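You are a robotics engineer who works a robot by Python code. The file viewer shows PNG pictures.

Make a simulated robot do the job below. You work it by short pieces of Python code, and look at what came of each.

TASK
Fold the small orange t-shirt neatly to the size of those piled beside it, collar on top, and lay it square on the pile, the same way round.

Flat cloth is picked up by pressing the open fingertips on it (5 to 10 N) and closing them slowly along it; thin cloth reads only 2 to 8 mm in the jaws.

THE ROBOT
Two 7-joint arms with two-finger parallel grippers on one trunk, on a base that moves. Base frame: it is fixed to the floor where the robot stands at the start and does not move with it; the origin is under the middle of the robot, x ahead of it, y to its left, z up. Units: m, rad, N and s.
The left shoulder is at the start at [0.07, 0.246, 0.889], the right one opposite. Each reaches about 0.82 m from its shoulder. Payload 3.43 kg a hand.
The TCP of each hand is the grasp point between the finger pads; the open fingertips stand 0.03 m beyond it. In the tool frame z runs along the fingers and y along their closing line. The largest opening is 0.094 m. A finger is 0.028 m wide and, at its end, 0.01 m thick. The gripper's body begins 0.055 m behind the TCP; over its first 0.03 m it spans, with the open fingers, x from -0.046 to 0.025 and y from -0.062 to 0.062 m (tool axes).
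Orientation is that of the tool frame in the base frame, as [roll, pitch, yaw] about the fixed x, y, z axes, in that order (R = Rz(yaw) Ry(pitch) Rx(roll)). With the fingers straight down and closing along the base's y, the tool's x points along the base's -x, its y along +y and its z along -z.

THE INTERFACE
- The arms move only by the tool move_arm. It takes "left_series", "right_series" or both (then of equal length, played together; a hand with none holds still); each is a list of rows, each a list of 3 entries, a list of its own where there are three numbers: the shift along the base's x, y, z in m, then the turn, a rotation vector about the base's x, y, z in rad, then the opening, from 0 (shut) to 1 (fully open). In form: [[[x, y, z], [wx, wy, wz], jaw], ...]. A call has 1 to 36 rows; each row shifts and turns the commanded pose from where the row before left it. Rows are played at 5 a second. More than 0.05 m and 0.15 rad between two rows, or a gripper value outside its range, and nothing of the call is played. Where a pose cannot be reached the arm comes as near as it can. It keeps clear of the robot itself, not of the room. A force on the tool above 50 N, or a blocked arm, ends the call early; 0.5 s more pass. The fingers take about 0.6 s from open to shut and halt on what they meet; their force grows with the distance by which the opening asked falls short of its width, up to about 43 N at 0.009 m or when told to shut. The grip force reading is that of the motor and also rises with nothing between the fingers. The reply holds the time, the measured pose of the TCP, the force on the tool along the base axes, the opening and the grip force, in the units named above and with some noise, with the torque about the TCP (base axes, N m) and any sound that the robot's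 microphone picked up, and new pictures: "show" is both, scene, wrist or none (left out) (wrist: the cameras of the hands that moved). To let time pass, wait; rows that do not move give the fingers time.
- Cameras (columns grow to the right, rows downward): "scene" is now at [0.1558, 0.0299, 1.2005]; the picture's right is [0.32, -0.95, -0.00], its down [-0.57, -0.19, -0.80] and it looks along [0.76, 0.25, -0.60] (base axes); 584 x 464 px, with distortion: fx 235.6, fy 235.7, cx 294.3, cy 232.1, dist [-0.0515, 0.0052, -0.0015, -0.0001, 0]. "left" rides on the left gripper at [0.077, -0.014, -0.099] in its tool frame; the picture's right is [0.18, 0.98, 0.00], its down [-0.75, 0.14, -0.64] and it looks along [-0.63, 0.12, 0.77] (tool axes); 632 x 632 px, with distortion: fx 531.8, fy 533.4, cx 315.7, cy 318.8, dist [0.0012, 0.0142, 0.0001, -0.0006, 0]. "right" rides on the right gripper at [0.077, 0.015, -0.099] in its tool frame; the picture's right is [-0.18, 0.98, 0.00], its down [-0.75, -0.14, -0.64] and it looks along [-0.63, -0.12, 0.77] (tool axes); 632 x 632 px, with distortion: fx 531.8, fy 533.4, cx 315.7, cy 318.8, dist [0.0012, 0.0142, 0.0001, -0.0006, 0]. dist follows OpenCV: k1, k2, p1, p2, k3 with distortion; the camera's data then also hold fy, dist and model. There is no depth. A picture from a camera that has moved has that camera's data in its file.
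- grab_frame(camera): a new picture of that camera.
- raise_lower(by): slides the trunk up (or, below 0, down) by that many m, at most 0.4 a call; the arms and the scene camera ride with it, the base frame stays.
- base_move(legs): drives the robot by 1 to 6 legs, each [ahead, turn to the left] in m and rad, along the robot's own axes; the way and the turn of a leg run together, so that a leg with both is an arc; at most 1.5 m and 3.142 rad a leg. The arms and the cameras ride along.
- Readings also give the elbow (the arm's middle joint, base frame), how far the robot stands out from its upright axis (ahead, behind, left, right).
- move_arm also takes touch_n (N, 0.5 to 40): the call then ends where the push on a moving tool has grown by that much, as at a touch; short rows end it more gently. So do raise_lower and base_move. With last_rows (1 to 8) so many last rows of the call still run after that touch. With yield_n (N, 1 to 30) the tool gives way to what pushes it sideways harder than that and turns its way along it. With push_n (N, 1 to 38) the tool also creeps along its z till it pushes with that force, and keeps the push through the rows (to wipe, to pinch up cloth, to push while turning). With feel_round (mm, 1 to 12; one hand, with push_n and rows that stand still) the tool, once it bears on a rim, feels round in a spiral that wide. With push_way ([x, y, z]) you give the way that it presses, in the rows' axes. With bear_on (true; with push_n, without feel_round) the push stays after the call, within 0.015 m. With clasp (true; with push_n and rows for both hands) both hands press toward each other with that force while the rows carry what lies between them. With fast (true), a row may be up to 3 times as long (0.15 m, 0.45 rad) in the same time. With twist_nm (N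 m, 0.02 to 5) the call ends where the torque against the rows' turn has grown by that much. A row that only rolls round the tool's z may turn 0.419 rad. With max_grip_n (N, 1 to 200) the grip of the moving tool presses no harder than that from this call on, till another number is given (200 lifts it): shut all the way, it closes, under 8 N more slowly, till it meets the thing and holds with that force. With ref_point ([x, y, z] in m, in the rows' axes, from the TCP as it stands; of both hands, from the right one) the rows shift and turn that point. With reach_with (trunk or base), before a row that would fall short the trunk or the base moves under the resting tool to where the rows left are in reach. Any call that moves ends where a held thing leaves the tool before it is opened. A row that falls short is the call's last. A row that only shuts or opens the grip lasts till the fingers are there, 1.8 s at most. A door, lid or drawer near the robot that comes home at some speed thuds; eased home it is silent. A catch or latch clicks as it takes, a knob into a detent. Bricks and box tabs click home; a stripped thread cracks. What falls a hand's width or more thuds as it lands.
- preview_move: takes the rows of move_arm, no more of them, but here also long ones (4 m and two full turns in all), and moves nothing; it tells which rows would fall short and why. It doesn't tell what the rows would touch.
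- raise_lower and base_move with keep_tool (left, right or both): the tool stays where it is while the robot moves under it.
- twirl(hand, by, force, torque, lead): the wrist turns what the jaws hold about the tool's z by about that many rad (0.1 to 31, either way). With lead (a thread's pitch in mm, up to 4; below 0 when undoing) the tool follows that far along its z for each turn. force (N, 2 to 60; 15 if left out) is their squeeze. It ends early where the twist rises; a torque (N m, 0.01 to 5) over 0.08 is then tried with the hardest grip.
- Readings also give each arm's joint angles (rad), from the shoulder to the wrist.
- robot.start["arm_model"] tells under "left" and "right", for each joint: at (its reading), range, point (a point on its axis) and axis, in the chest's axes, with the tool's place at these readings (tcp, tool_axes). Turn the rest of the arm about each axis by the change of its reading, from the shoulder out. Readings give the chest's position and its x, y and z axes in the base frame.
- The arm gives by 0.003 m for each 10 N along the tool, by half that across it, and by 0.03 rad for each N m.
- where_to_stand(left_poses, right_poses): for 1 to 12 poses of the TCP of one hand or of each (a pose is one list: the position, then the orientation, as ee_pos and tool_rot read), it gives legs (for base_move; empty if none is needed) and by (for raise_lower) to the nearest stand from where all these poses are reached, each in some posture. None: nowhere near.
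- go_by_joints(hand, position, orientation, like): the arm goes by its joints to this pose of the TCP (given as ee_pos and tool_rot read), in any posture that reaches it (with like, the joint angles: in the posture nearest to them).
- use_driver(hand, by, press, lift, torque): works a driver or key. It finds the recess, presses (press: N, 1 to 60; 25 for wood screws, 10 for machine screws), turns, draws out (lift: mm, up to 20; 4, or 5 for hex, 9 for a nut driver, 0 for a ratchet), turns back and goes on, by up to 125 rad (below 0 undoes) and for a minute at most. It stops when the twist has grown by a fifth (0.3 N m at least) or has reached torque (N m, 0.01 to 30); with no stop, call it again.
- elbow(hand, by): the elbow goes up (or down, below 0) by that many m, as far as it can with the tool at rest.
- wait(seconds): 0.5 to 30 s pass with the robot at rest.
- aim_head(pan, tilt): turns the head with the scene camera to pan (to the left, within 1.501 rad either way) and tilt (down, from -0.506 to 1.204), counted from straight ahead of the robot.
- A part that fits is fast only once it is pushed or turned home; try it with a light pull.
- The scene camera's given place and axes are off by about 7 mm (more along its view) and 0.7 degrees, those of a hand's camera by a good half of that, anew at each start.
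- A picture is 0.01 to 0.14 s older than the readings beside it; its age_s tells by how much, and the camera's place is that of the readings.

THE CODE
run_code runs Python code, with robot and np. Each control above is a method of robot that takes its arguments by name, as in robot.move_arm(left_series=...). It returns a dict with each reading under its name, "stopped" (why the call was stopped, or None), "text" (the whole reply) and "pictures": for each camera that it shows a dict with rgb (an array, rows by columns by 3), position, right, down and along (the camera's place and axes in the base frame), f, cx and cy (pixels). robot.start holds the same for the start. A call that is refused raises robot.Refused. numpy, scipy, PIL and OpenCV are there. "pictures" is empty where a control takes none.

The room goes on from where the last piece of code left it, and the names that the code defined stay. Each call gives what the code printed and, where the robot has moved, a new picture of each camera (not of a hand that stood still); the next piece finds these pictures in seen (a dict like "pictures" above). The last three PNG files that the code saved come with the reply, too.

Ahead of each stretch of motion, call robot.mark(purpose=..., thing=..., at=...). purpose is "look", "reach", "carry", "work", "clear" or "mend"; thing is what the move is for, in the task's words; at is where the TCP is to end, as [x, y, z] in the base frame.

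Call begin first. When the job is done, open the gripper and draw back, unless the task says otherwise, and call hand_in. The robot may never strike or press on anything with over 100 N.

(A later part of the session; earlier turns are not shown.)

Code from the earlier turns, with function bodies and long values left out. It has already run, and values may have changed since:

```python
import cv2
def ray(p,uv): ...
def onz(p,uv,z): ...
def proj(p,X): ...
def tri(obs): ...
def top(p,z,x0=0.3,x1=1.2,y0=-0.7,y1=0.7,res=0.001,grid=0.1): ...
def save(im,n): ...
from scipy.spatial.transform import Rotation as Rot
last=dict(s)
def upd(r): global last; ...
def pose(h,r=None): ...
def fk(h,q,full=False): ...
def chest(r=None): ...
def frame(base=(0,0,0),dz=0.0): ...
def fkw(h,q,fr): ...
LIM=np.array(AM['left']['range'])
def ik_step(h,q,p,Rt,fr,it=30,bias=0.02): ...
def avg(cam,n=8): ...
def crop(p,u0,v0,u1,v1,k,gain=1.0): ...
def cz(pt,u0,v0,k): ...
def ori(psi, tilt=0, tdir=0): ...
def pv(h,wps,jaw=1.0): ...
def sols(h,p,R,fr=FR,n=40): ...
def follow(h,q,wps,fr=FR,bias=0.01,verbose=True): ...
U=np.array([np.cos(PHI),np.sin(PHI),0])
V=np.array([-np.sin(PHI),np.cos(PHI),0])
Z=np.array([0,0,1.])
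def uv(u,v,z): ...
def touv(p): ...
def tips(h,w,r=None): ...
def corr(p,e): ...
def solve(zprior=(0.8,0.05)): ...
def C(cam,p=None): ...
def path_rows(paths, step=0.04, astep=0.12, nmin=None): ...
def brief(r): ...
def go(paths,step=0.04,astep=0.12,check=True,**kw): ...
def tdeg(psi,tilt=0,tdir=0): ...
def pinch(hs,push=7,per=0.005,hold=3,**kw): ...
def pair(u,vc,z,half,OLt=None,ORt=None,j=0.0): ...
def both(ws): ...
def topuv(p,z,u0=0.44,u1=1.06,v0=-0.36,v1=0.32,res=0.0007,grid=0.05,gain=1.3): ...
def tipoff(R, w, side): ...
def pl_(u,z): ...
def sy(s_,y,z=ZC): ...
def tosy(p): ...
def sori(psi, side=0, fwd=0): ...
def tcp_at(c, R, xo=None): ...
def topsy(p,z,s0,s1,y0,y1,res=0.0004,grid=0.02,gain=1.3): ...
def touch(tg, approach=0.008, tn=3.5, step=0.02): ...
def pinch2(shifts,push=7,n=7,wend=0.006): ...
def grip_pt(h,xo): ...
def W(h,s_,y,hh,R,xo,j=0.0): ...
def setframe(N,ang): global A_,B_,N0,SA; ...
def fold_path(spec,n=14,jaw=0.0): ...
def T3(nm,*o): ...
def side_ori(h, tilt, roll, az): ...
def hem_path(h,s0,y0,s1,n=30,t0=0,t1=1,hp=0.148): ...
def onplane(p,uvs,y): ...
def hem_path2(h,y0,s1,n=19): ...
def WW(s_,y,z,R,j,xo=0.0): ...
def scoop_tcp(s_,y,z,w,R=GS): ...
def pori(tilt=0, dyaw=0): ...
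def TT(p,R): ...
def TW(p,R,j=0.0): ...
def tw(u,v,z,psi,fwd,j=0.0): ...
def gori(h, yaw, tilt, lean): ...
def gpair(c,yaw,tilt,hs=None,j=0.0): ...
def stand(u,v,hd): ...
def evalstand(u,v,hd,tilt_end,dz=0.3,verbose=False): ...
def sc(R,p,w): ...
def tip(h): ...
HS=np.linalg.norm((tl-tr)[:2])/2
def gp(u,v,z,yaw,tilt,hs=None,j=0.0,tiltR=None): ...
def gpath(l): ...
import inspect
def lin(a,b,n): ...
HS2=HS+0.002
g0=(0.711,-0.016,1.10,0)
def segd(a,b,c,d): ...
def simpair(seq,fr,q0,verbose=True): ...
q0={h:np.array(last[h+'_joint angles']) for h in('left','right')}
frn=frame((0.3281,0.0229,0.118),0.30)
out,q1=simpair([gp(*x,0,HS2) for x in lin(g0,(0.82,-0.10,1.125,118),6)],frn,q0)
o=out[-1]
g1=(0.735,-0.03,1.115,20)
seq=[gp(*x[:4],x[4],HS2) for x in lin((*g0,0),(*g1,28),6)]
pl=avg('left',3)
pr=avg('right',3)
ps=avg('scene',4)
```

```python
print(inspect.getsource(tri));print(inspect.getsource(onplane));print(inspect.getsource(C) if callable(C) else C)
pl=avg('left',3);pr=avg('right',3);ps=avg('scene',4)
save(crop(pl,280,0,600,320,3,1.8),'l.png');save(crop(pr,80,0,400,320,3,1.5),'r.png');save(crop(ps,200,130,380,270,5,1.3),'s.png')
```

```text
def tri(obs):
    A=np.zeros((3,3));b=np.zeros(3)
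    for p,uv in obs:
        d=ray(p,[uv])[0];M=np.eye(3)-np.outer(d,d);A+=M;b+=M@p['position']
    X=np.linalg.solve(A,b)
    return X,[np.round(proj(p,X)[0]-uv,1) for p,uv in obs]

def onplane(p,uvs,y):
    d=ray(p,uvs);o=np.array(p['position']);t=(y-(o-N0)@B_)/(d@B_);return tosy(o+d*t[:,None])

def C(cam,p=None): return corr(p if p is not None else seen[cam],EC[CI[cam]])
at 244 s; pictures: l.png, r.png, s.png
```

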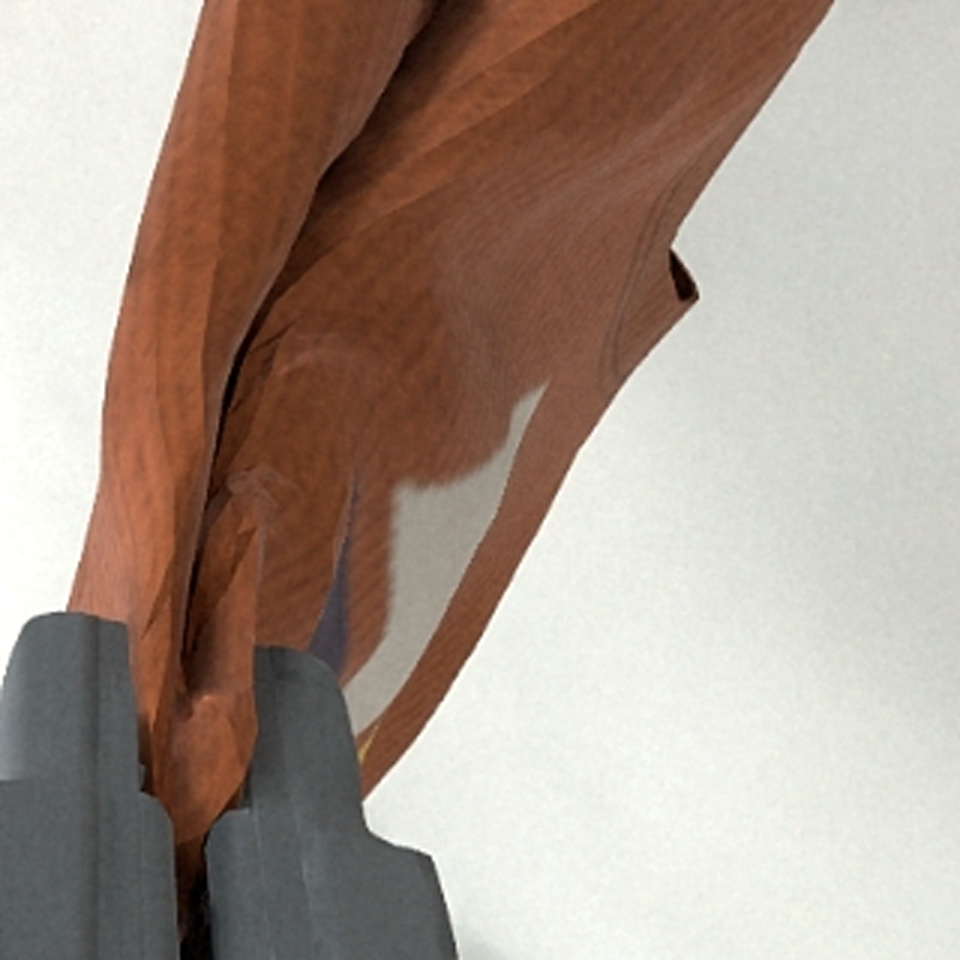

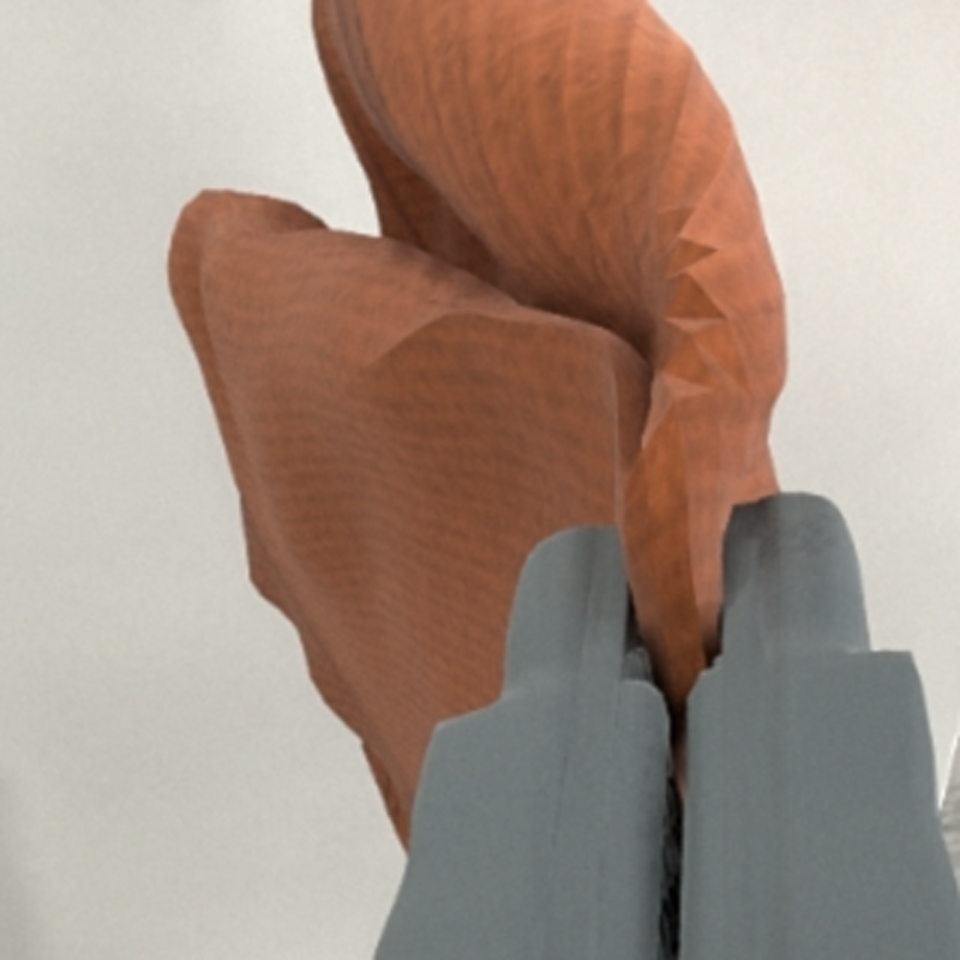

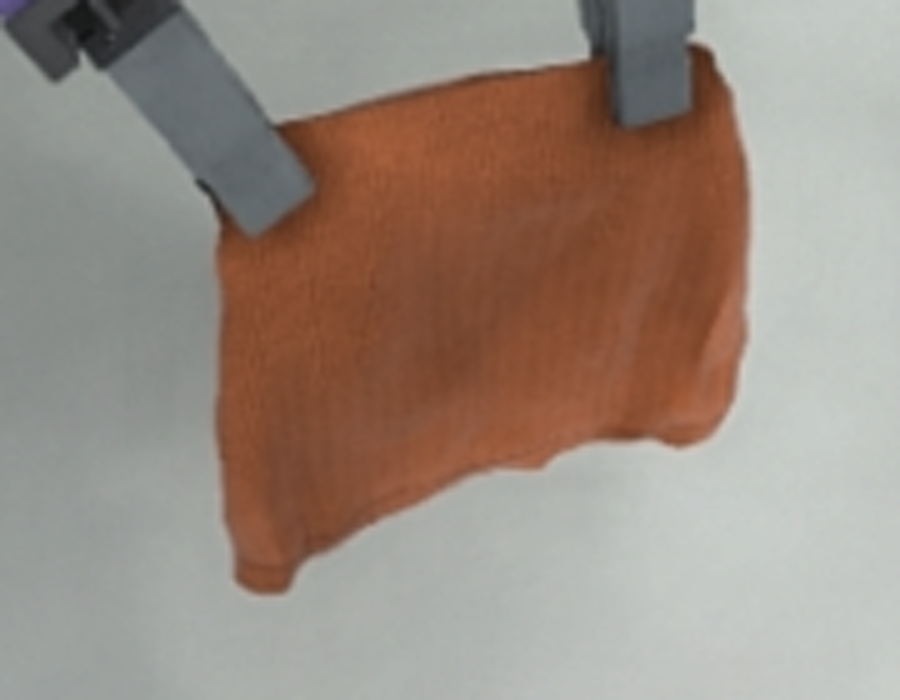

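```python
Cl,Cr,Cs=C('left',pl),C('right',pr),C('scene',ps)
def loc(X,g=g1):
    a=np.radians(g[3]);Ad=np.cos(a)*U+np.sin(a)*V;Bd=np.cross(Z,Ad);d=X-uv(*g[:3]);return np.round([d@Ad,d@Bd,d[2]],3)
X,e=tri([(Cl,np.array([511.7,99.3])),(Cr,np.array([200.7,247.3]))]);print('L neck',loc(X),e,proj(Cs,X),(proj(Cs,X)-[200,130])*5)
X,e=tri([(Cs,np.array([308,223.6])),(Cr,np.array([164,193.3]))]);print('R neck',loc(X),e)
# hem corners on planes
a=np.radians(g1[3]);Ad=np.cos(a)*U+np.sin(a)*V
def onA(p,px,A):
    d=ray(p,[px])[0];o=np.array(p['position']);t=(A-(o-uv(*g1[:3]))@Ad)/(d@Ad);return loc(o+d*t)
for nm,px in dict(hemL=(250,592),hemL2=(305,555),hemM=(480,470),hemR=(680,445),hemR2=(730,410),edgeR=(750,250),edgeL=(218,400),topR=(700,45),topM=(480,75),topL=(220,230)).items():
    q=np.array(px)/5+[200,130];print(nm,[onA(Cs,q,A) for A in((-0.06,-0.045,-0.03) if 'top' not in nm else (0,0.012))])
for nm,px in dict(shR=(170,260),shR2=(205,190)).items():
    q=np.array(px)/3+[80,0];print(nm,[onA(Cr,q,A) for A in(-0.03,-0.02,-0.01,0)])
```

```text
L neck [ 0.014  0.019 -0.173] [array([-5.9, -2.3]), array([-4.9,  2.2])] [[283.9557 206.7842]] [[419.7785 383.9211]]
R neck [-0.005 -0.018 -0.225] [array([-8.2, -5.1]), array([ 18.1, -36.1])]
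hemL [array([-0.06 ,  0.128, -0.18 ]), array([-0.045,  0.13 , -0.217]), array([-0.03 ,  0.132, -0.254])]
hemL2 [array([-0.06 ,  0.099, -0.159]), array([-0.045,  0.099, -0.194]), array([-0.03 ,  0.099, -0.23 ])]
hemM [array([-0.06 ,  0.015, -0.13 ]), array([-0.045,  0.009, -0.164]), array([-0.03 ,  0.003, -0.197])]
hemR [array([-0.06 , -0.09 , -0.177]), array([-0.045, -0.104, -0.213]), array([-0.03 , -0.117, -0.25 ])]
hemR2 [array([-0.06 , -0.112, -0.155]), array([-0.045, -0.127, -0.19 ]), array([-0.03 , -0.143, -0.225])]
edgeR [array([-0.06 , -0.089, -0.019]), array([-0.045, -0.102, -0.044]), array([-0.03 , -0.116, -0.07 ])]
edgeL [array([-0.06 ,  0.111, -0.009]), array([-0.045,  0.112, -0.034]), array([-0.03 ,  0.112, -0.059])]
topR [array([-0.   , -0.088,  0.025]), array([ 0.012, -0.096,  0.011])]
topM [array([ 0.   , -0.004,  0.039]), array([ 0.012, -0.009,  0.026])]
topL [array([-0.   ,  0.092, -0.   ]), array([ 0.012,  0.092, -0.015])]
shR [array([-0.03 , -0.002, -0.504]), array([-0.02 , -0.02 , -0.426]), array([-0.01 , -0.037, -0.348]), array([ 0.   , -0.055, -0.27 ])]
shR2 [array([-0.03 , -0.044, -0.379]), array([-0.02 , -0.056, -0.317]), array([-0.01 , -0.069, -0.255]), array([-0.   , -0.081, -0.193])]
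at 244 s; pictures: none, as the robot has not moved
```

```python
for nm,p,px in [('Rcam n1',Cr,(164,193.3)),('Rcam n2',Cr,(200.7,247.3)),('Rcam sh',Cr,(137,87)),('Lcam n',Cl,(511.7,99.3))]:
    d=ray(p,[np.array(px,float)])[0];o=np.array(p['position'])
    print(nm,[loc(o+d*((g1[2]+zz-o[2])/d[2])) for zz in(-0.19,-0.21,-0.23)])
def virt(g,st,now=None):
    now=now if now is not None else last['robot x, y, heading']
    Rz=Rot.from_rotvec([0,0,now[2]-st[2]]);o={}
    for h,(p,R,j) in g.items(): o[h]=(np.array([now[0],now[1],0])+Rz.apply(p-np.array([st[0],st[1],0])),Rz*R,j)
    return o
def longrows(seq):
    cur={h:pose(h) for h in('left','right')};rows={h+'_series':[] for h in cur}
    for g in seq:
        for h in cur:
            p,R,j=g[h];rows[h+'_series'].append([[float(a) for a in p-cur[h][0]],[float(a) for a in (R*cur[h][1].inv()).as_rotvec()],float(j)]);cur[h]=(p,R)
    return rows
def layseq(tl0,tr0,tl1,tr1,n=6):
    return [gp(x[0],x[1],x[2],92.3,x[3],HS2,0.0,x[4]) for x in [np.array((0.868,-0.375,1.085,tl0,tr0))]+lin((0.868,-0.375,1.085,tl0,tr0),(0.878,-0.612,0.88,tl1,tr1),n)]
import itertools
res=[]
for (u_,v_,hd) in [(0.38,-0.33,-22),(0.38,-0.33,-28),(0.38,-0.38,-18),(0.38,-0.38,-24),(0.38,-0.42,-14),(0.38,-0.42,-20),(0.38,-0.28,-32)]:
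    st=stand(u_,v_,hd)
    for tl1 in(0,-15,-30):
        L=layseq(0,-15,tl1,-35)
        c0=(0.735,-0.03,1.115,20,28)
        # start in the virtual room: where the pair is after the drive
        a=np.radians(hd);dx,dy=0.735-0.3286,-0.03+0.0155
        c0=(u_+dx*np.cos(a)-dy*np.sin(a),v_+dx*np.sin(a)+dy*np.cos(a),1.115,20+hd,28,28)
        pre=[gp(x[0],x[1],x[2],x[3],x[4],HS2,0.0,x[5]) for x in lin(c0,(0.868,-0.36,1.125,92.3,0,-15),8)]
        t=robot.preview_move(**longrows([virt(g,st) for g in pre+L]))['text']
        print((u_,v_,hd),tl1,t[:230].replace('\n',' | '))
```

```text
Rcam n1 [array([ 0.018, -0.014, -0.19 ]), array([ 0.016, -0.006, -0.21 ]), array([ 0.013,  0.002, -0.23 ])]
Rcam n2 [array([ 0.009,  0.028, -0.19 ]), array([ 0.006,  0.039, -0.21 ]), array([ 0.003,  0.05 , -0.23 ])]
Rcam sh [array([ 0.01 , -0.073, -0.19 ]), array([ 0.008, -0.068, -0.21 ]), array([ 0.005, -0.064, -0.23 ])]
Lcam n [array([ 0.017,  0.008, -0.19 ]), array([ 0.016, -0.005, -0.21 ]), array([ 0.016, -0.018, -0.23 ])]
(0.38, -0.33, -22) 0 left hand would fall short: row 15 (row 15: the arm would meet the robot's body; short by 0.017 m and 0.0 rad; no clear posture reaches the last pose from here; it does with the base 0.1 m ahead and 0.0 to the left; it does with t
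(0.38, -0.33, -22) -15 left hand would fall short: row 14, 15 (row 14: the arm would meet the robot's body; short by 0.016 m and 0.017 rad; no clear posture reaches the last pose from here; it does with the base 0.1 m ahead and 0.0 to the left; it does 
(0.38, -0.33, -22) -30 left hand would fall short: row 13, 15 (row 13: the arm would meet the robot's body; short by 0.015 m and 0.017 rad; no clear posture reaches the last pose from here; it does with the tool turned by [-0.157, -0.401, -0.297] rad ab
(0.38, -0.33, -28) 0 left hand would fall short: row 14, 15 (row 14: the arm would meet the other arm; short by 0.044 m and 0.0 rad; the last pose is in reach with the trunk moved by 0.05 m; with reach_with the robot looks for a place from which the r
(0.38, -0.33, -28) -15 left hand would fall short: row 13, 14 (row 13: the arm would meet the other arm; short by 0.038 m and 0.035 rad; no clear posture reaches the last pose from here; it does with the base 0.1 m ahead and 0.0 to the left; it does wit
(0.38, -0.33, -28) -30 left hand would fall short: row 12, 13, 14 (row 12: the arm would meet the other arm; short by 0.031 m and 0.035 rad; no clear posture reaches the last pose from here; it does with the base 0.2 m ahead and 0.0 to the left; it does
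(0.38, -0.38, -18) 0 right hand would fall short: row 8 (row 8: the arm would meet the robot's body; short by 0.021 m and 0.122 rad; another posture of the arm reaches the last pose; with reach_with the robot looks for a place from which the rows are 
(0.38, -0.38, -18) -15 left hand would fall short: row 15 (row 15: the arm would meet the robot's body; short by 0.003 m and 0.0 rad; the last pose is in reach with the trunk moved by -0.15 m; with reach_with the robot looks for a place from which the r
(0.38, -0.38, -18) -30 left hand would fall short: row 14, 15 (row 14: the arm would meet the robot's body; short by 0.015 m and 0.017 rad; no clear posture reaches the last pose from here; it does with the base 0.1 m ahead and 0.0 to the left; it does 
(0.38, -0.38, -24) 0 right hand would fall short: row 7, 8, 9, 10, 15 (row 7: the arm would meet the robot's body; short by 0.029 m and 0.175 rad; the last pose is in reach with the trunk moved by -0.05 m; with reach_with the robot looks for a place f
(0.38, -0.38, -24) -15 left hand would fall short: row 15 (row 15: the arm would meet the other arm; short by 0.043 m and 0.035 rad; no clear posture reaches the last pose from here; it does with the base 0.1 m ahead and 0.0 to the left; it does with th
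(0.38, -0.38, -24) -30 left hand would fall short: row 14, 15 (row 14: the arm would meet the other arm; short by 0.047 m and 0.087 rad; the last pose is in reach with the trunk moved by 0.05 m; with reach_with the robot looks for a place from which the
(0.38, -0.42, -14) 0 right hand would fall short: row 8 (row 8: the arm would meet the robot's body; short by 0.021 m and 0.122 rad; another posture of the arm reaches the last pose; with reach_with the robot looks for a place from which the rows are 
(0.38, -0.42, -14) -15 right hand would fall short: row 8 (row 8: the arm would meet the robot's body; short by 0.021 m and 0.122 rad; another posture of the arm reaches the last pose; with reach_with the robot looks for a place from which the rows are 
(0.38, -0.42, -14) -30 left hand would fall short: row 15 (row 15: the arm would meet the robot's body; short by 0.024 m and 0.035 rad; no clear posture reaches the last pose from here; it does with the base 0.1 m ahead and 0.0 to the left; it does with
(0.38, -0.42, -20) 0 right hand would fall short: row 7, 8, 9, 10 (row 7: joint 2 at its end (1 is at the shoulder); short by 0.031 m and 0.157 rad; another posture of the arm reaches the last pose; with reach_with the robot looks for a place from whi
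(0.38, -0.42, -20) -15 right hand would fall short: row 7, 8, 9, 10 (row 7: joint 2 at its end (1 is at the shoulder); short by 0.031 m and 0.157 rad; another posture of the arm reaches the last pose; with reach_with the robot looks for a place from whi
(0.38, -0.42, -20) -30 left hand would fall short: row 15 (row 15: the arm would meet the robot's body; short by 0.034 m and 0.07 rad; the last pose is in reach with the trunk moved by 0.05 m; with reach_with the robot looks for a place from which the r
(0.38, -0.28, -32) 0 left hand would fall short: row 12, 13, 14 (row 12: the arm would meet the other arm; short by 0.047 m and 0.0 rad; the last pose is in reach with the trunk moved by 0.05 m; with reach_with the robot looks for a place from which t
(0.38, -0.28, -32) -15 left hand would fall short: row 11, 12, 13, 14, 15 (row 11: the arm would meet the other arm; short by 0.043 m and 0.035 rad; no clear posture reaches the last pose from here; it does with the base 0.1 m ahead and 0.0 to the left 
(0.38, -0.28, -32) -30 left hand would fall short: row 10, 11, 12, 13, 14, 15 (row 10: the arm would meet the other arm; short by 0.011 m and 0.017 rad; no clear posture reaches the last pose from here; it does with the base 0.2 m ahead and 0.0 to the l
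at 244 s; pictures: scene
```

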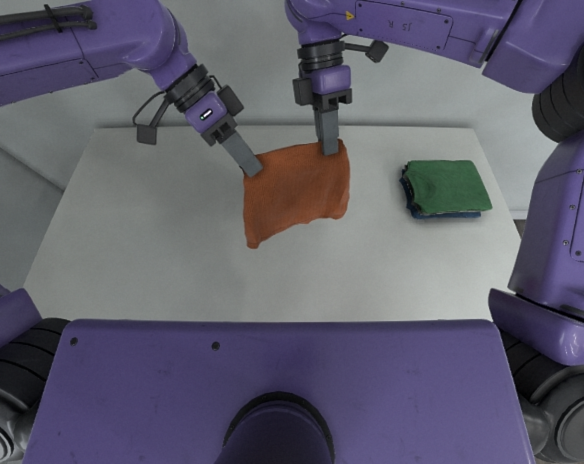

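```python
import time,re
def layseq(tl0,tr0,tl1,tr1,n=6,v0=-0.385,v1=-0.603,z0=1.078,z1=0.882):
    a=(0.869,v0,z0,tl0,tr0);b=(0.878,v1,z1,tl1,tr1)
    return [gp(x[0],x[1],x[2],92.3,x[3],HS2,0.0,x[4]) for x in [np.array(a)]+lin(a,b,n)]
def trial(u_,v_,hd,dz,tl0,tr0,tl1,tr1,full=False,**kw):
    st=stand(u_,v_,hd);L=layseq(tl0,tr0,tl1,tr1,**kw)
    a=np.radians(hd);dx,dy=0.735-0.3286,-0.03+0.0155
    c0=(u_+dx*np.cos(a)-dy*np.sin(a),v_+dx*np.sin(a)+dy*np.cos(a),1.115+dz,20+hd,28,28)
    pre=[gp(x[0],x[1],x[2],x[3],x[4],HS2,0.0,x[5]) for x in lin(c0,(0.869,-0.385,1.115,92.3,tl0,tr0),8)]
    seq=[{h:(p-dz*Z,R,j) for h,(p,R,j) in virt(g,st).items()} for g in pre+L]
    t=robot.preview_move(**longrows(seq))['text']
    if full: return t
    if 'every row' in t: return 'OK'
    return ' ; '.join(m[0][0]+' '+m[1]+' '+m[2][-12:]+' '+m[3] for m in re.findall(r'(left|right) hand would fall short: row ([\d, ]+) \(row \d+: ([^;]*); short by ([\d.]+)',t))
t0=time.time()
for dz in(0,-0.08,0.06):
  for (u_,v_,hd) in [(0.38,-0.35,-20),(0.38,-0.38,-16),(0.38,-0.41,-16),(0.38,-0.44,-10),(0.38,-0.47,-6),(0.38,-0.41,-10)]:
    print(dz,(u_,v_,hd),[trial(u_,v_,hd,dz,0,-28,tl1,-35) for tl1 in(-5,-20)],round(time.time()-t0))
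```

```text
0 (0.38, -0.35, -20) ['OK', "l 15 robot's body 0.047"] 2
0 (0.38, -0.38, -16) ['OK', "l 15 robot's body 0.01"] 4
0 (0.38, -0.41, -16) ['OK', 'OK'] 4
0 (0.38, -0.44, -10) ['OK', 'OK'] 5
0 (0.38, -0.47, -6) ['OK', 'OK'] 6
0 (0.38, -0.41, -10) ['OK', 'OK'] 7
-0.08 (0.38, -0.35, -20) ['r 8 he shoulder) 0.003', "l 15 robot's body 0.018 ; r 8 he shoulder) 0.003"] 10
-0.08 (0.38, -0.38, -16) ['OK', 'OK'] 11
-0.08 (0.38, -0.41, -16) ["r 8 robot's body 0.003", "r 8 robot's body 0.003"] 13
-0.08 (0.38, -0.44, -10) ['OK', 'OK'] 13
-0.08 (0.38, -0.47, -6) ['OK', 'OK'] 14
-0.08 (0.38, -0.41, -10) ['OK', 'OK'] 15
0.06 (0.38, -0.35, -20) ["l 15 robot's body 0.014 ; r 15 is stretched 0.017", "l 14, 15 robot's body 0.021 ; r 15 he other arm 0.036"] 19
0.06 (0.38, -0.38, -16) ['OK', "l 15 robot's body 0.031"] 20
0.06 (0.38, -0.41, -16) ['OK', "l 15 robot's body 0.013"] 21
0.06 (0.38, -0.44, -10) ['OK', 'OK'] 21
0.06 (0.38, -0.47, -6) ['OK', 'OK'] 22
0.06 (0.38, -0.41, -10) ['OK', 'OK'] 23
at 244 s; pictures: scene
```

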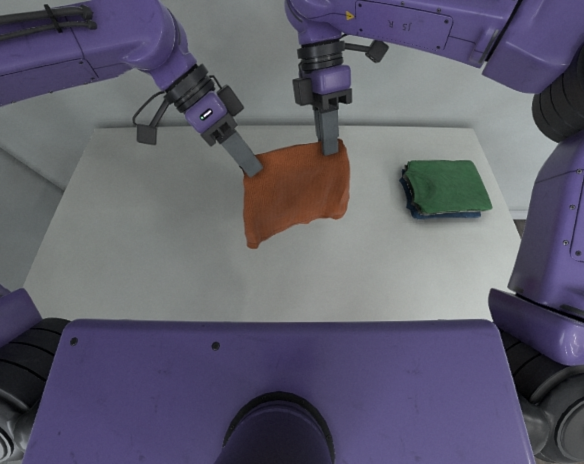

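```python
t0=time.time()
for u_ in(0.35,0.39,0.43):
  for v_ in(-0.33,-0.36,-0.385):
    print((u_,v_),'leg %.3f'%np.hypot(u_-0.495,v_+0.707),{hd:trial(u_,v_,hd,0,0,-28,-18,-35) for hd in(-4,-10,-16)},round(time.time()-t0))
```

```text
(0.35, -0.33) leg 0.404 {-4: 'l 14, 15 he shoulder) 0.042', -10: 'l 14, 15 he shoulder) 0.006', -16: "l 14, 15 robot's body 0.019 ; r 15 he other arm 0.036"} 4
(0.35, -0.36) leg 0.376 {-4: 'l 14, 15 he shoulder) 0.013', -10: "l 15 robot's body 0.028", -16: "l 15 robot's body 0.048"} 9
(0.35, -0.385) leg 0.353 {-4: 'l 15 he shoulder) 0.039', -10: "l 15 robot's body 0.005", -16: "l 15 robot's body 0.018 ; r 15 he other arm 0.012"} 12
(0.39, -0.33) leg 0.391 {-4: 'l 14, 15 he shoulder) 0.039', -10: 'l 14, 15 he shoulder) 0.004', -16: "l 15 robot's body 0.02"} 16
(0.39, -0.36) leg 0.363 {-4: 'l 14, 15 he shoulder) 0.009', -10: 'l 15 he shoulder) 0.025', -16: 'OK'} 19
(0.39, -0.385) leg 0.339 {-4: 'l 15 he shoulder) 0.034', -10: 'OK', -16: 'OK'} 21
(0.43, -0.33) leg 0.383 {-4: 'l 14, 15 he shoulder) 0.041', -10: 'l 14, 15 he shoulder) 0.006', -16: "l 15 robot's body 0.023"} 25
(0.43, -0.36) leg 0.353 {-4: "l 14, 15 robot's body 0.011", -10: 'l 15 he shoulder) 0.027', -16: 'OK'} 28
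(0.43, -0.385) leg 0.328 {-4: "l 15 robot's body 0.036", -10: "l 15 robot's body 0.004", -16: 'OK'} 31
at 244 s; pictures: scene
```

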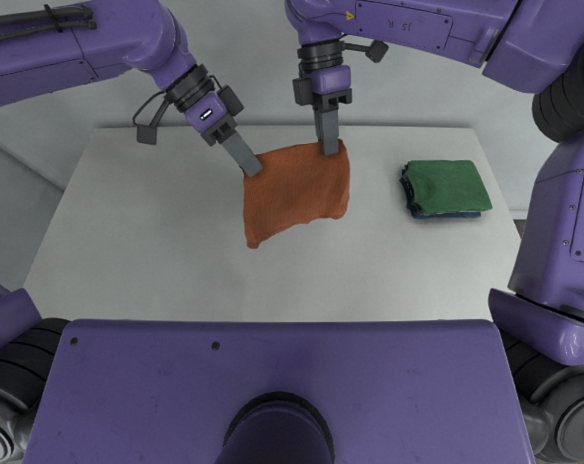

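```python
now=last['robot x, y, heading']
def torob(p,b=None):
    b=b if b is not None else now;d=np.array(p[:2])-b[:2];c,s_=np.cos(b[2]),np.sin(b[2]);return np.round([c*d[0]+s_*d[1],-s_*d[0]+c*d[1]],3)
for px in [(450,30),(605,57),(632,60),(415,180),(540,255),(600,282)]:
    d=ray(Cr,[np.array(px,float)])[0];o=np.array(Cr['position'])
    print(px,[torob(o+d*((z-o[2])/d[2])) for z in(0.05,0.15,0.3)])
print(robot.start['stands out'])
save(crop(pr,380,0,632,380,3,2.5),'r.png')
for du,dv,dh in [(0,0,0),(0.01,0,0),(-0.015,0,0),(0,0.012,0),(0,-0.012,0),(0,0,2),(0,0,-2)]:
    print((du,dv,dh),[trial(0.395+du,-0.372+dv,-17+dh,0,0,-28,t,-35) for t in(-12,-20)])
```

```text
(450, 30) [array([-0.495, -0.106]), array([-0.411, -0.108]), array([-0.284, -0.112])]
(605, 57) [array([-1.112, -0.091]), array([-0.975, -0.094]), array([-0.77 , -0.099])]
(632, 60) [array([-1.243, -0.092]), array([-1.096, -0.095]), array([-0.874, -0.1  ])]
(415, 180) [array([-0.493,  0.272]), array([-0.409,  0.238]), array([-0.282,  0.187])]
(540, 255) [array([-1.16 ,  0.569]), array([-1.019,  0.509]), array([-0.808,  0.421])]
(600, 282) [array([-1.613,  0.736]), array([-1.435,  0.663]), array([-1.166,  0.553])]
[0.49, 0.27, 0.45, 0.41]
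(0, 0, 0) ['OK', 'OK']
(0.01, 0, 0) ['OK', 'OK']
(-0.015, 0, 0) ['OK', "l 15 robot's body 0.017"]
(0, 0.012, 0) ['OK', "l 15 robot's body 0.017"]
(0, -0.012, 0) ['OK', 'OK']
(0, 0, 2) ['OK', 'OK']
(0, 0, -2) ['OK', "l 15 robot's body 0.014"]
at 244 s; pictures: scene, r.png
```

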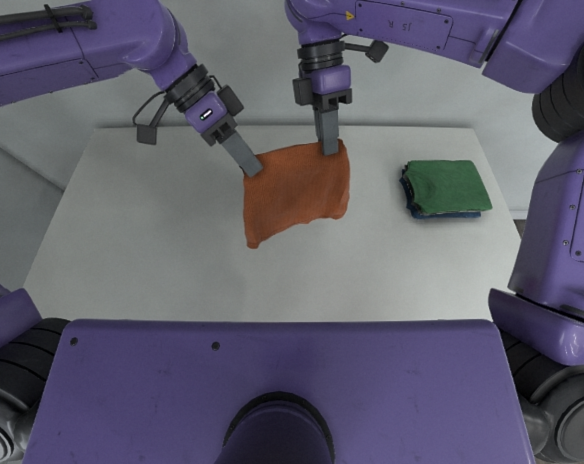

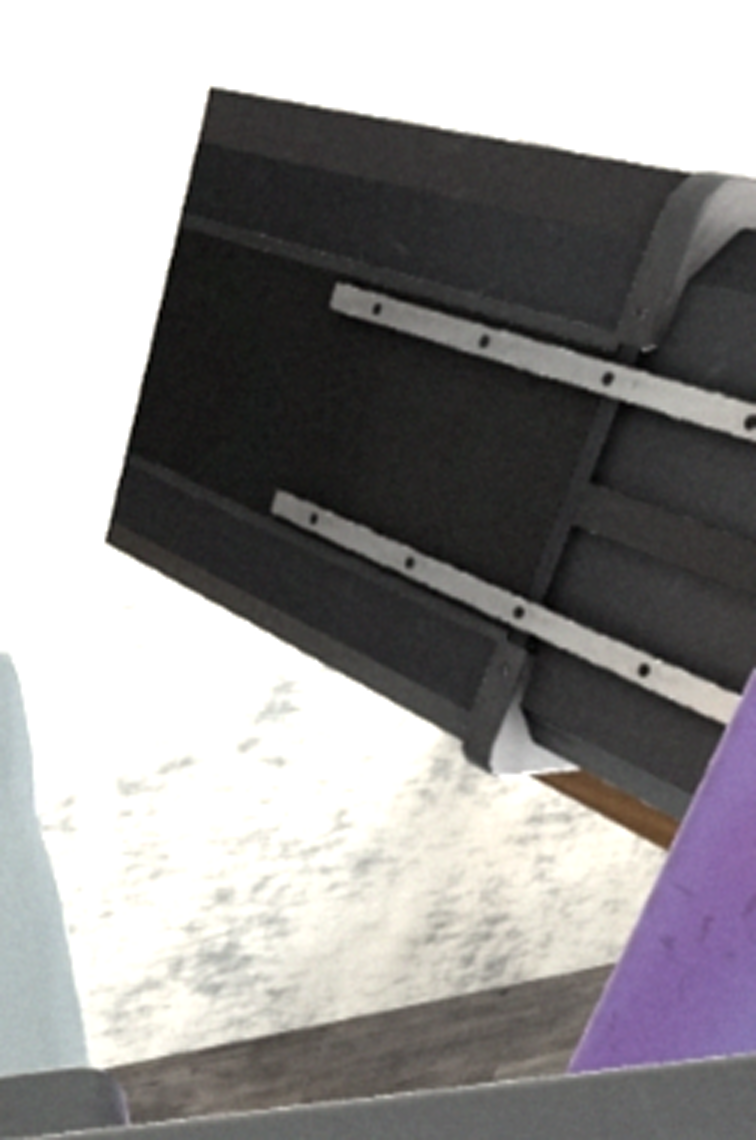

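```python
for du,dv,dh in [(0,0,0),(0.012,0,0),(-0.012,0,0),(0,0.012,0),(0,-0.012,0),(0,0,2),(0,0,-2)]:
    print((du,dv,dh),[trial(0.40+du,-0.375+dv,-16+dh,0,t0_,-28,-18,-33,v0=-0.372,z0=1.09,z1=0.878) for t0_ in(-10,-20)])
def drive(st,legs):
    x,y,hd=st;out=[]
    for a,t in legs:
        for i in range(40):
            x+=a/40*np.cos(hd+t/80);y+=a/40*np.sin(hd+t/80);hd+=t/40;out.append((x,y,hd))
    return np.array(out)
S0=(*touv(np.array([now[0],now[1],0]))[:2],now[2]-np.radians(6.7));print(S0)
def mklegs(back,tg):
    p=np.array(S0[:2])-back*np.array([np.cos(S0[2]),np.sin(S0[2])]);d=np.array(tg[:2])-p;ch=np.arctan2(d[1],d[0]);h1=np.radians(tg[2]);h0=2*ch-h1;t=h1-h0
    return [[-back,0.0],[0.0,float(h0-S0[2])],[float(np.linalg.norm(d)*(t/2)/np.sin(t/2)),float(t)]]
for back in(0.12,0.15,0.18):
    legs=mklegs(back,(0.40,-0.375,-16));D=drive(S0,legs)
    col=max((D[:,0]+cx*np.cos(D[:,2])-cy*np.sin(D[:,2])).max() for cx in(-0.27,-0.03) for cy in(-0.12,0.12))
    print(np.round(legs,3).tolist(),D[-1].round(3),'col max u %.3f'%col,'leg %.3f'%np.hypot(D[:,0]-0.495,D[:,1]+0.707).min())
```

```text
(0, 0, 0) ['OK', 'OK']
(0.012, 0, 0) ['OK', 'OK']
(-0.012, 0, 0) ['OK', 'OK']
(0, 0.012, 0) ['OK', 'OK']
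(0, -0.012, 0) ['OK', 'OK']
(0, 0, 2) ['OK', 'OK']
(0, 0, -2) ['OK', 'OK']
(np.float64(0.328531049993152), np.float64(-0.01553606096785988), np.float64(0.001062940116379918))
[[-0.12, 0.0], [0.0, -1.884], [0.454, 1.604]] [ 0.4   -0.375 -0.279] col max u 0.406 leg 0.345
[[-0.15, 0.0], [0.0, -1.759], [0.463, 1.478]] [ 0.4   -0.375 -0.279] col max u 0.404 leg 0.345
[[-0.18, 0.0], [0.0, -1.642], [0.474, 1.362]] [ 0.4   -0.375 -0.279] col max u 0.404 leg 0.345
at 244 s; pictures: scene
```

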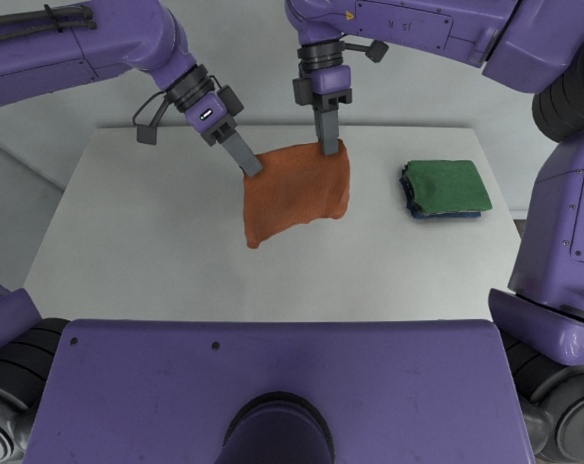

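```python
def rect(p,A,gain=1.8,res=0.0005):
    Bd=np.cross(Z,Ad);bs=np.arange(0.16,-0.16,-res);zs=np.arange(0.04,-0.28,-res)
    P=uv(*g1[:3])+A*Ad+bs[None,:,None]*Bd+zs[:,None,None]*Z
    q=proj(p,P.reshape(-1,3)).reshape(len(zs),len(bs),2).astype('float32')
    im=cv2.remap(np.clip(p['rgb']*gain,0,255).astype('uint8'),q[...,0],q[...,1],cv2.INTER_LINEAR)
    for b in np.arange(-0.15,0.151,0.05):
        x=int((0.16-b)/res);cv2.line(im,(x,0),(x,im.shape[0]),(0,0,255),1);cv2.putText(im,'%.2f'%b,(x+2,12),0,0.4,(0,0,255))
    for z in np.arange(-0.25,0.01,0.05):
        y=int((0.04-z)/res);cv2.line(im,(0,y),(im.shape[1],y),(0,0,255),1);cv2.putText(im,'%.2f'%z,(2,y-2),0,0.4,(0,0,255))
    return im
save(np.hstack([rect(Cl,0.010),rect(Cr,0.010,1.5)]),'a.png');save(np.hstack([rect(Cl,0.0),rect(Cs,-0.04,1.3)]),'b.png')
```

```text
at 244 s; pictures: a.png, b.png
```

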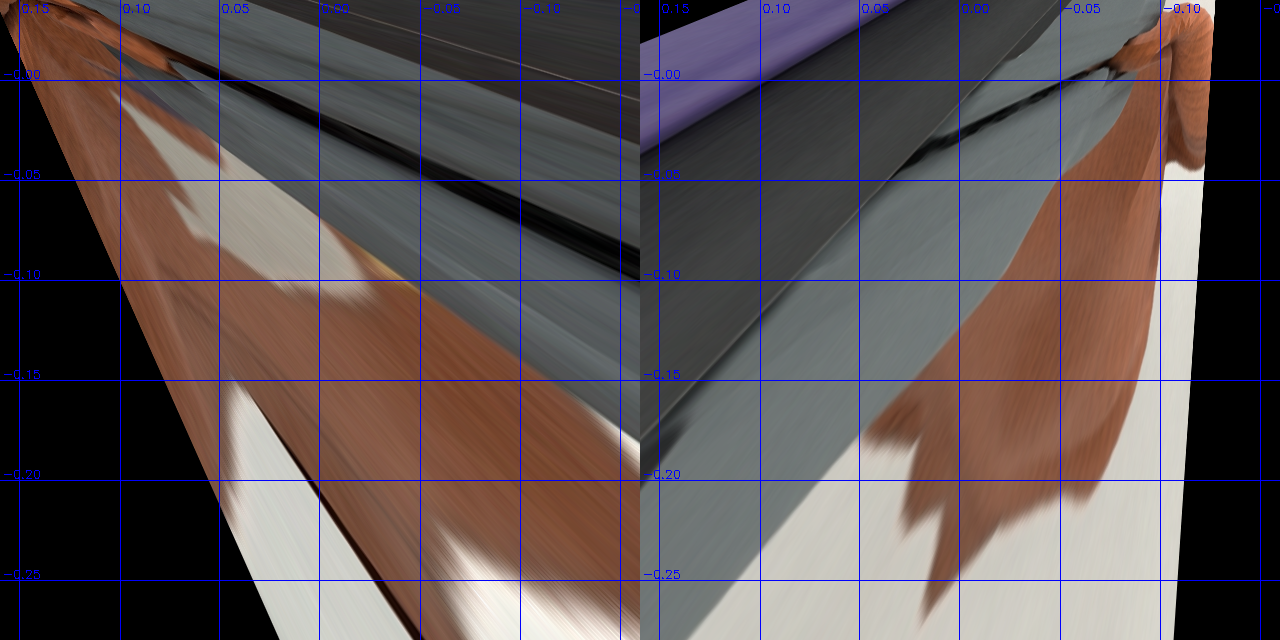

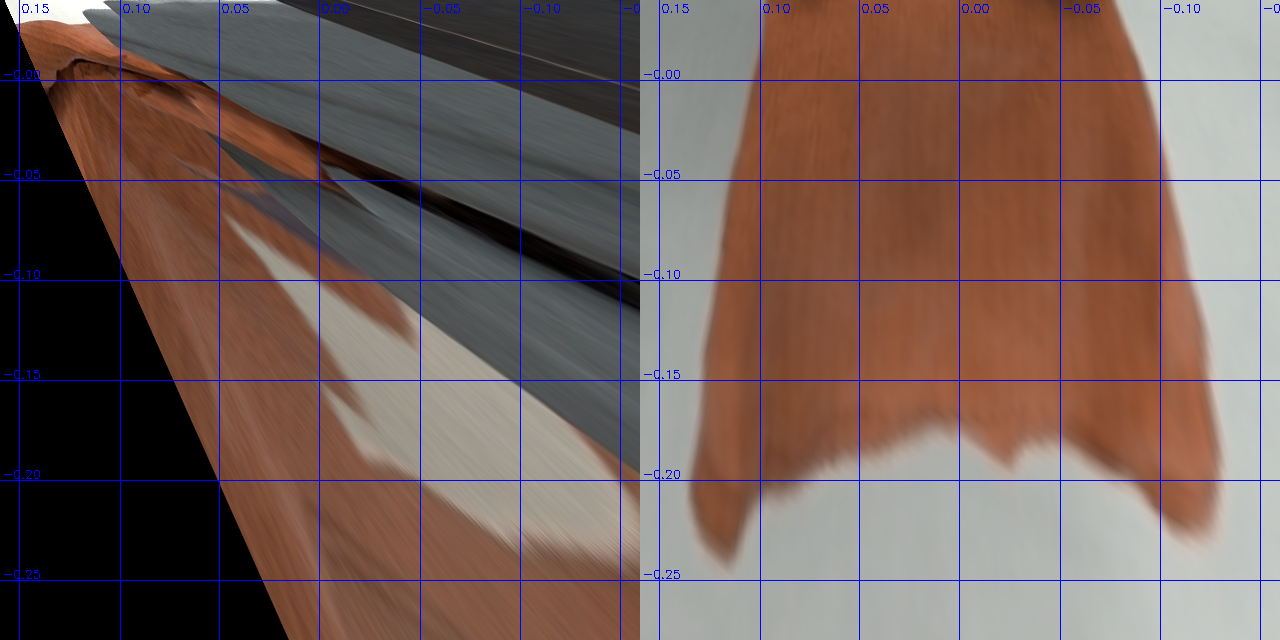

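```python
ST=(0.40,-0.375,-16);st=stand(*ST)
a=np.radians(ST[2]);dx,dy=0.735-0.3286,-0.03+0.0155
c0=(ST[0]+dx*np.cos(a)-dy*np.sin(a),ST[1]+dx*np.sin(a)+dy*np.cos(a),1.115,20+ST[2],28,28)
seq=[virt(gp(x[0],x[1],x[2],x[3],x[4],HS2,0.0,x[5]),st) for x in lin(c0,(0.869,-0.368,1.125,92.3,-18,-26),20)]
print([touv(seq[0][h][0]).round(3) for h in('left','right')],[touv(seq[-1][h][0]).round(3) for h in('left','right')])
robot.mark(purpose='carry',thing='small orange t-shirt',at=[float(a) for a in seq[-1]['right'][0]])
r=go(gpath(seq),0.04,0.13)
```

```text
[array([0.715, 0.057, 1.144]), array([ 0.778, -0.08 ,  1.139])] [array([0.703, 0.087, 1.155]), array([0.848, 0.13 , 1.148])]
t 248.3 stopped None | 
  left uv [0.7021 0.0878 1.1552] rot [2.81, 0.361, -2.827] F [0.9, -0.5, 0.2] w 0.007 f 29.5 q [ 2.72  0.36  1.    2.13 -0.45 -1.75  2.12]
  right uv [0.8468 0.1312 1.1485] rot [-2.688, 0.005, 0.431] F [0.2, 0.4, 0.1] w 0.0059 f 25.4 q [ 1.56 -0.16  2.09  0.91 -0.88 -2.05 -1.68]
at 248 s; pictures: scene, right, left
```

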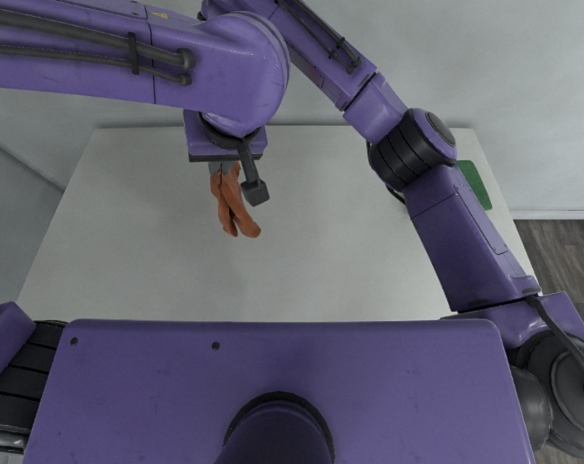

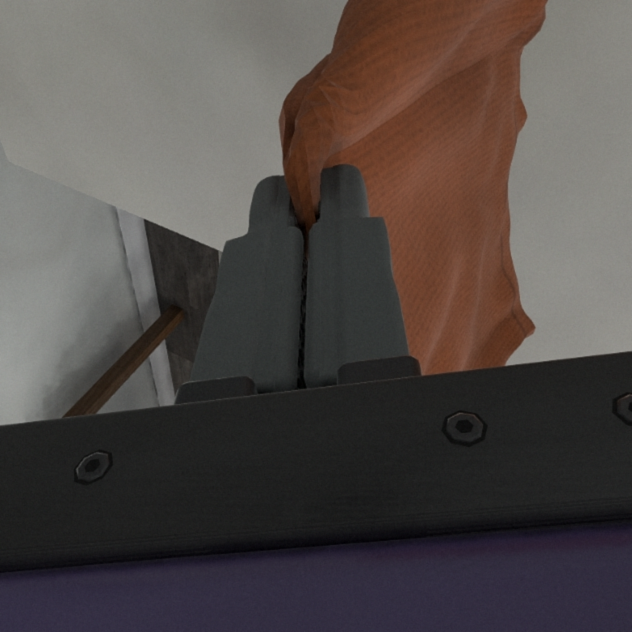

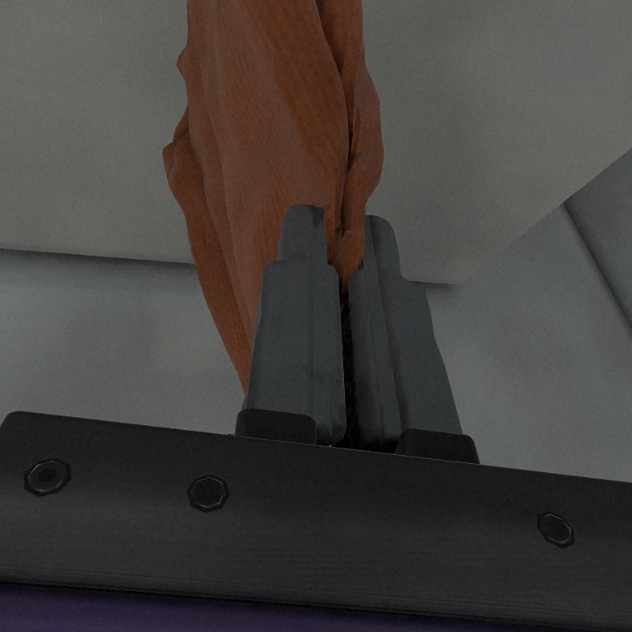

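```python
legs=mklegs(0.14,ST);print(legs)
robot.mark(purpose='carry',thing='small orange t-shirt',at=[float(a) for a in gp(0.869,-0.368,1.125,92.3,-18,HS2,0.0,-26)['right'][0]])
r=upd(robot.base_move(legs=legs));brief(r);now=last['robot x, y, heading'];print(now,touv(np.array([now[0],now[1],0])),np.degrees(now[2])-6.7);print(r['text'][:300])
pl=avg('left',3);pr=avg('right',3);ps=avg('scene',4)
save(pl['rgb'],'l.png');save(pr['rgb'],'r.png');save(crop(ps,180,120,400,280,4,1.3),'s.png')
```

```text
[[-0.14, 0.0], [0.0, -1.7995122345461025], [0.4598919722835059, 1.51919661411063]]
t 258.3 stopped None | 
  left uv [ 0.7791 -0.407   1.155 ] rot [2.808, 0.358, 3.131] F [1.0, -0.6, -0.1] w 0.007 f 29.2 q [ 2.72  0.35  1.    2.12 -0.45 -1.75  2.12]
  right uv [ 0.9291 -0.4119  1.1476] rot [-2.688, 0.003, 0.108] F [-0.2, -0.1, -0.6] w 0.0058 f 25.1 q [ 1.56 -0.16  2.09  0.92 -0.88 -2.05 -1.69]
[0.4329, -0.3404, -0.21] [ 0.3902 -0.3886  0.    ] -18.732113697747288
clock: 258.3
left_ee_pos: [0.8213, -0.3133, 1.155]
left_tool_rot: [2.808, 0.358, 3.131]
left_contact_force: [1.0, -0.6, -0.1]
left_ft_torque: [0.07, 0.13, -0.01]
left_grip_width: 0.007
left_finger_force: 29.2
left_joint angles: [2.723, 0.354, 1.0, 2.122, -0.449, -1.751, 2.119]
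left_elbow: [0.694, -0
at 259 s; pictures: scene, right, left, l.png, r.png, s.png
```

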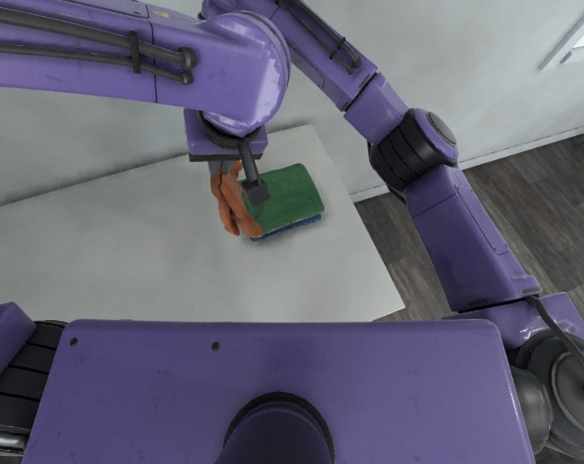

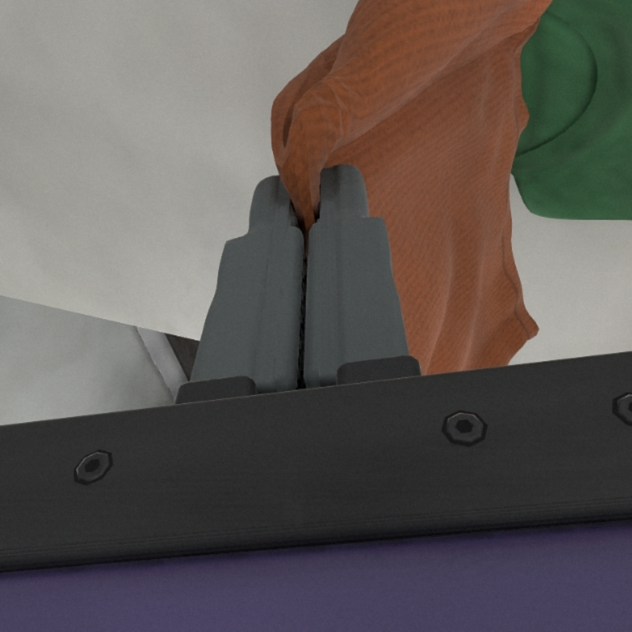

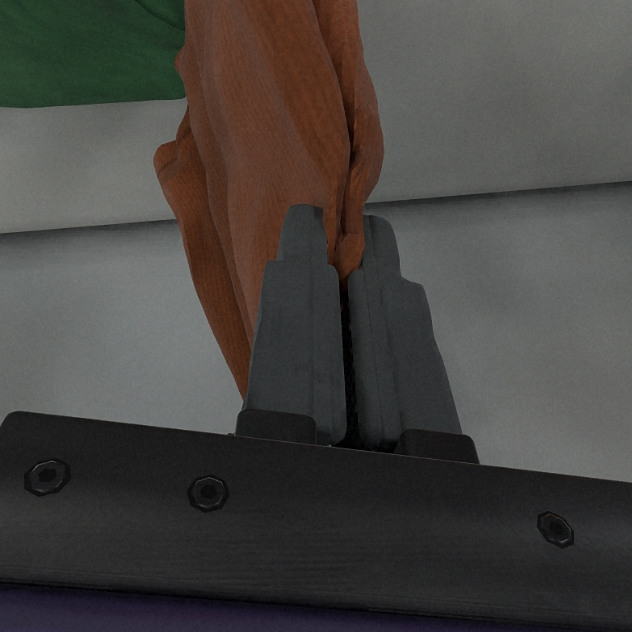

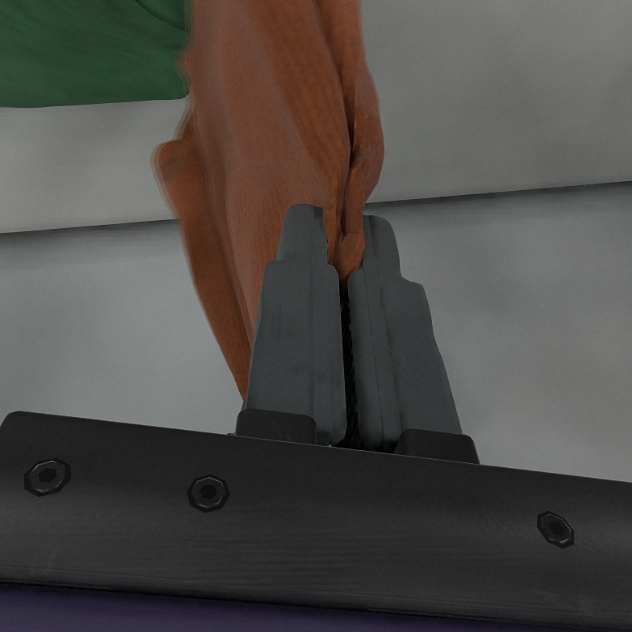

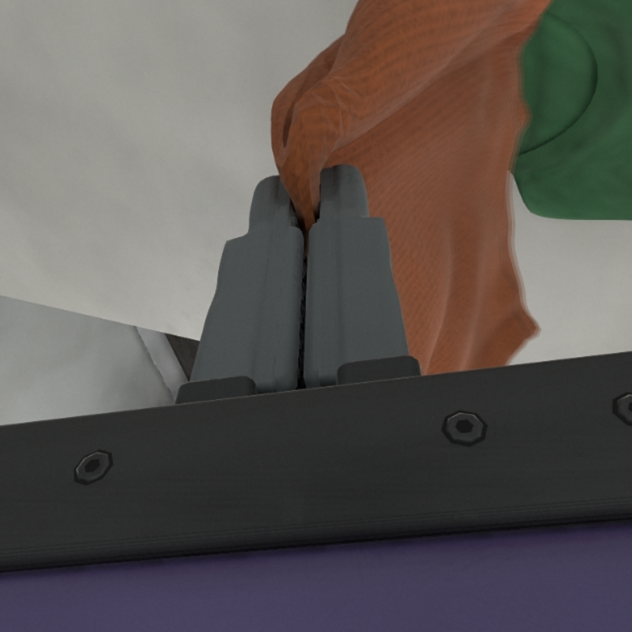

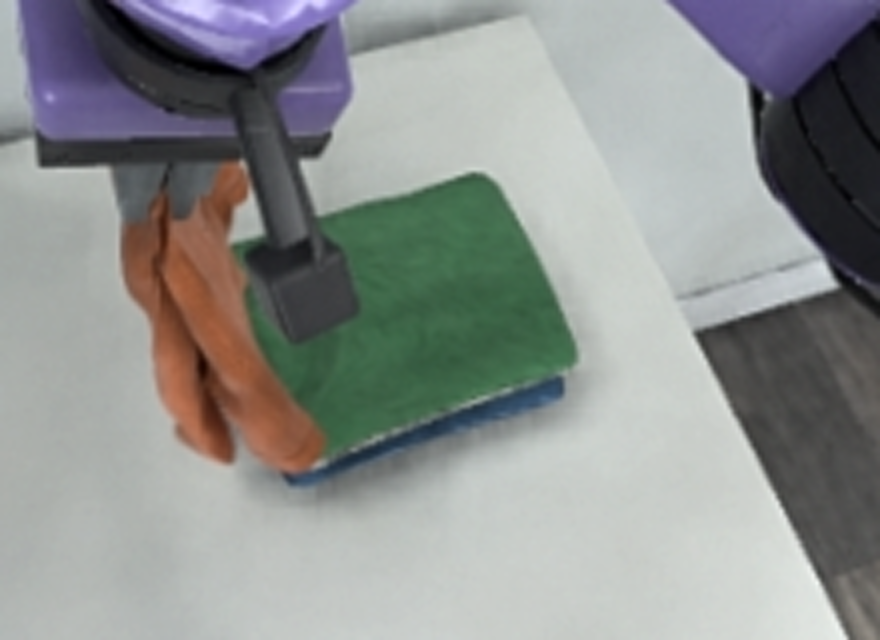

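```python
pl=avg('left',2);pr=avg('right',2);ps=avg('scene',6)
Cl,Cr,Cs=C('left',pl),C('right',pr),C('scene',ps)
ims=[topuv(c,0.855,0.70,1.05,-0.70,-0.28,0.0007,0.05,g) for c,g in((Cs,1.1),(Cr,1.4),(Cl,1.8))]
save(np.hstack(ims),'top.png')
for nm,obs in dict(hemL=[(Cs,(180+322/4,120+447/4)),(Cr,(538,331))],hemL2=[(Cs,(180+300/4,120+470/4)),(Cr,(530,337))],mid=[(Cr,(528,115)),(Cl,(177,62))]).items():
    X,e=tri([(c,np.array(p,float)) for c,p in obs]);print(nm,touv(X).round(3),e)
for h in('left','right'):print(h,touv(tip(h)).round(3))
```

```text
hemL [ 0.738 -0.438  0.943] [array([ 0.9, -0.2]), array([-3.3, -0.6])]
hemL2 [ 0.728 -0.427  0.94 ] [array([ 3.2, -0.7]), array([-11.6,  -1.9])]
mid [ 0.879 -0.422  0.929] [array([-1.3,  0. ]), array([-1.2, -0.1])]
left [ 0.79  -0.399  1.128]
right [ 0.929 -0.399  1.121]
at 259 s; pictures: top.png
```

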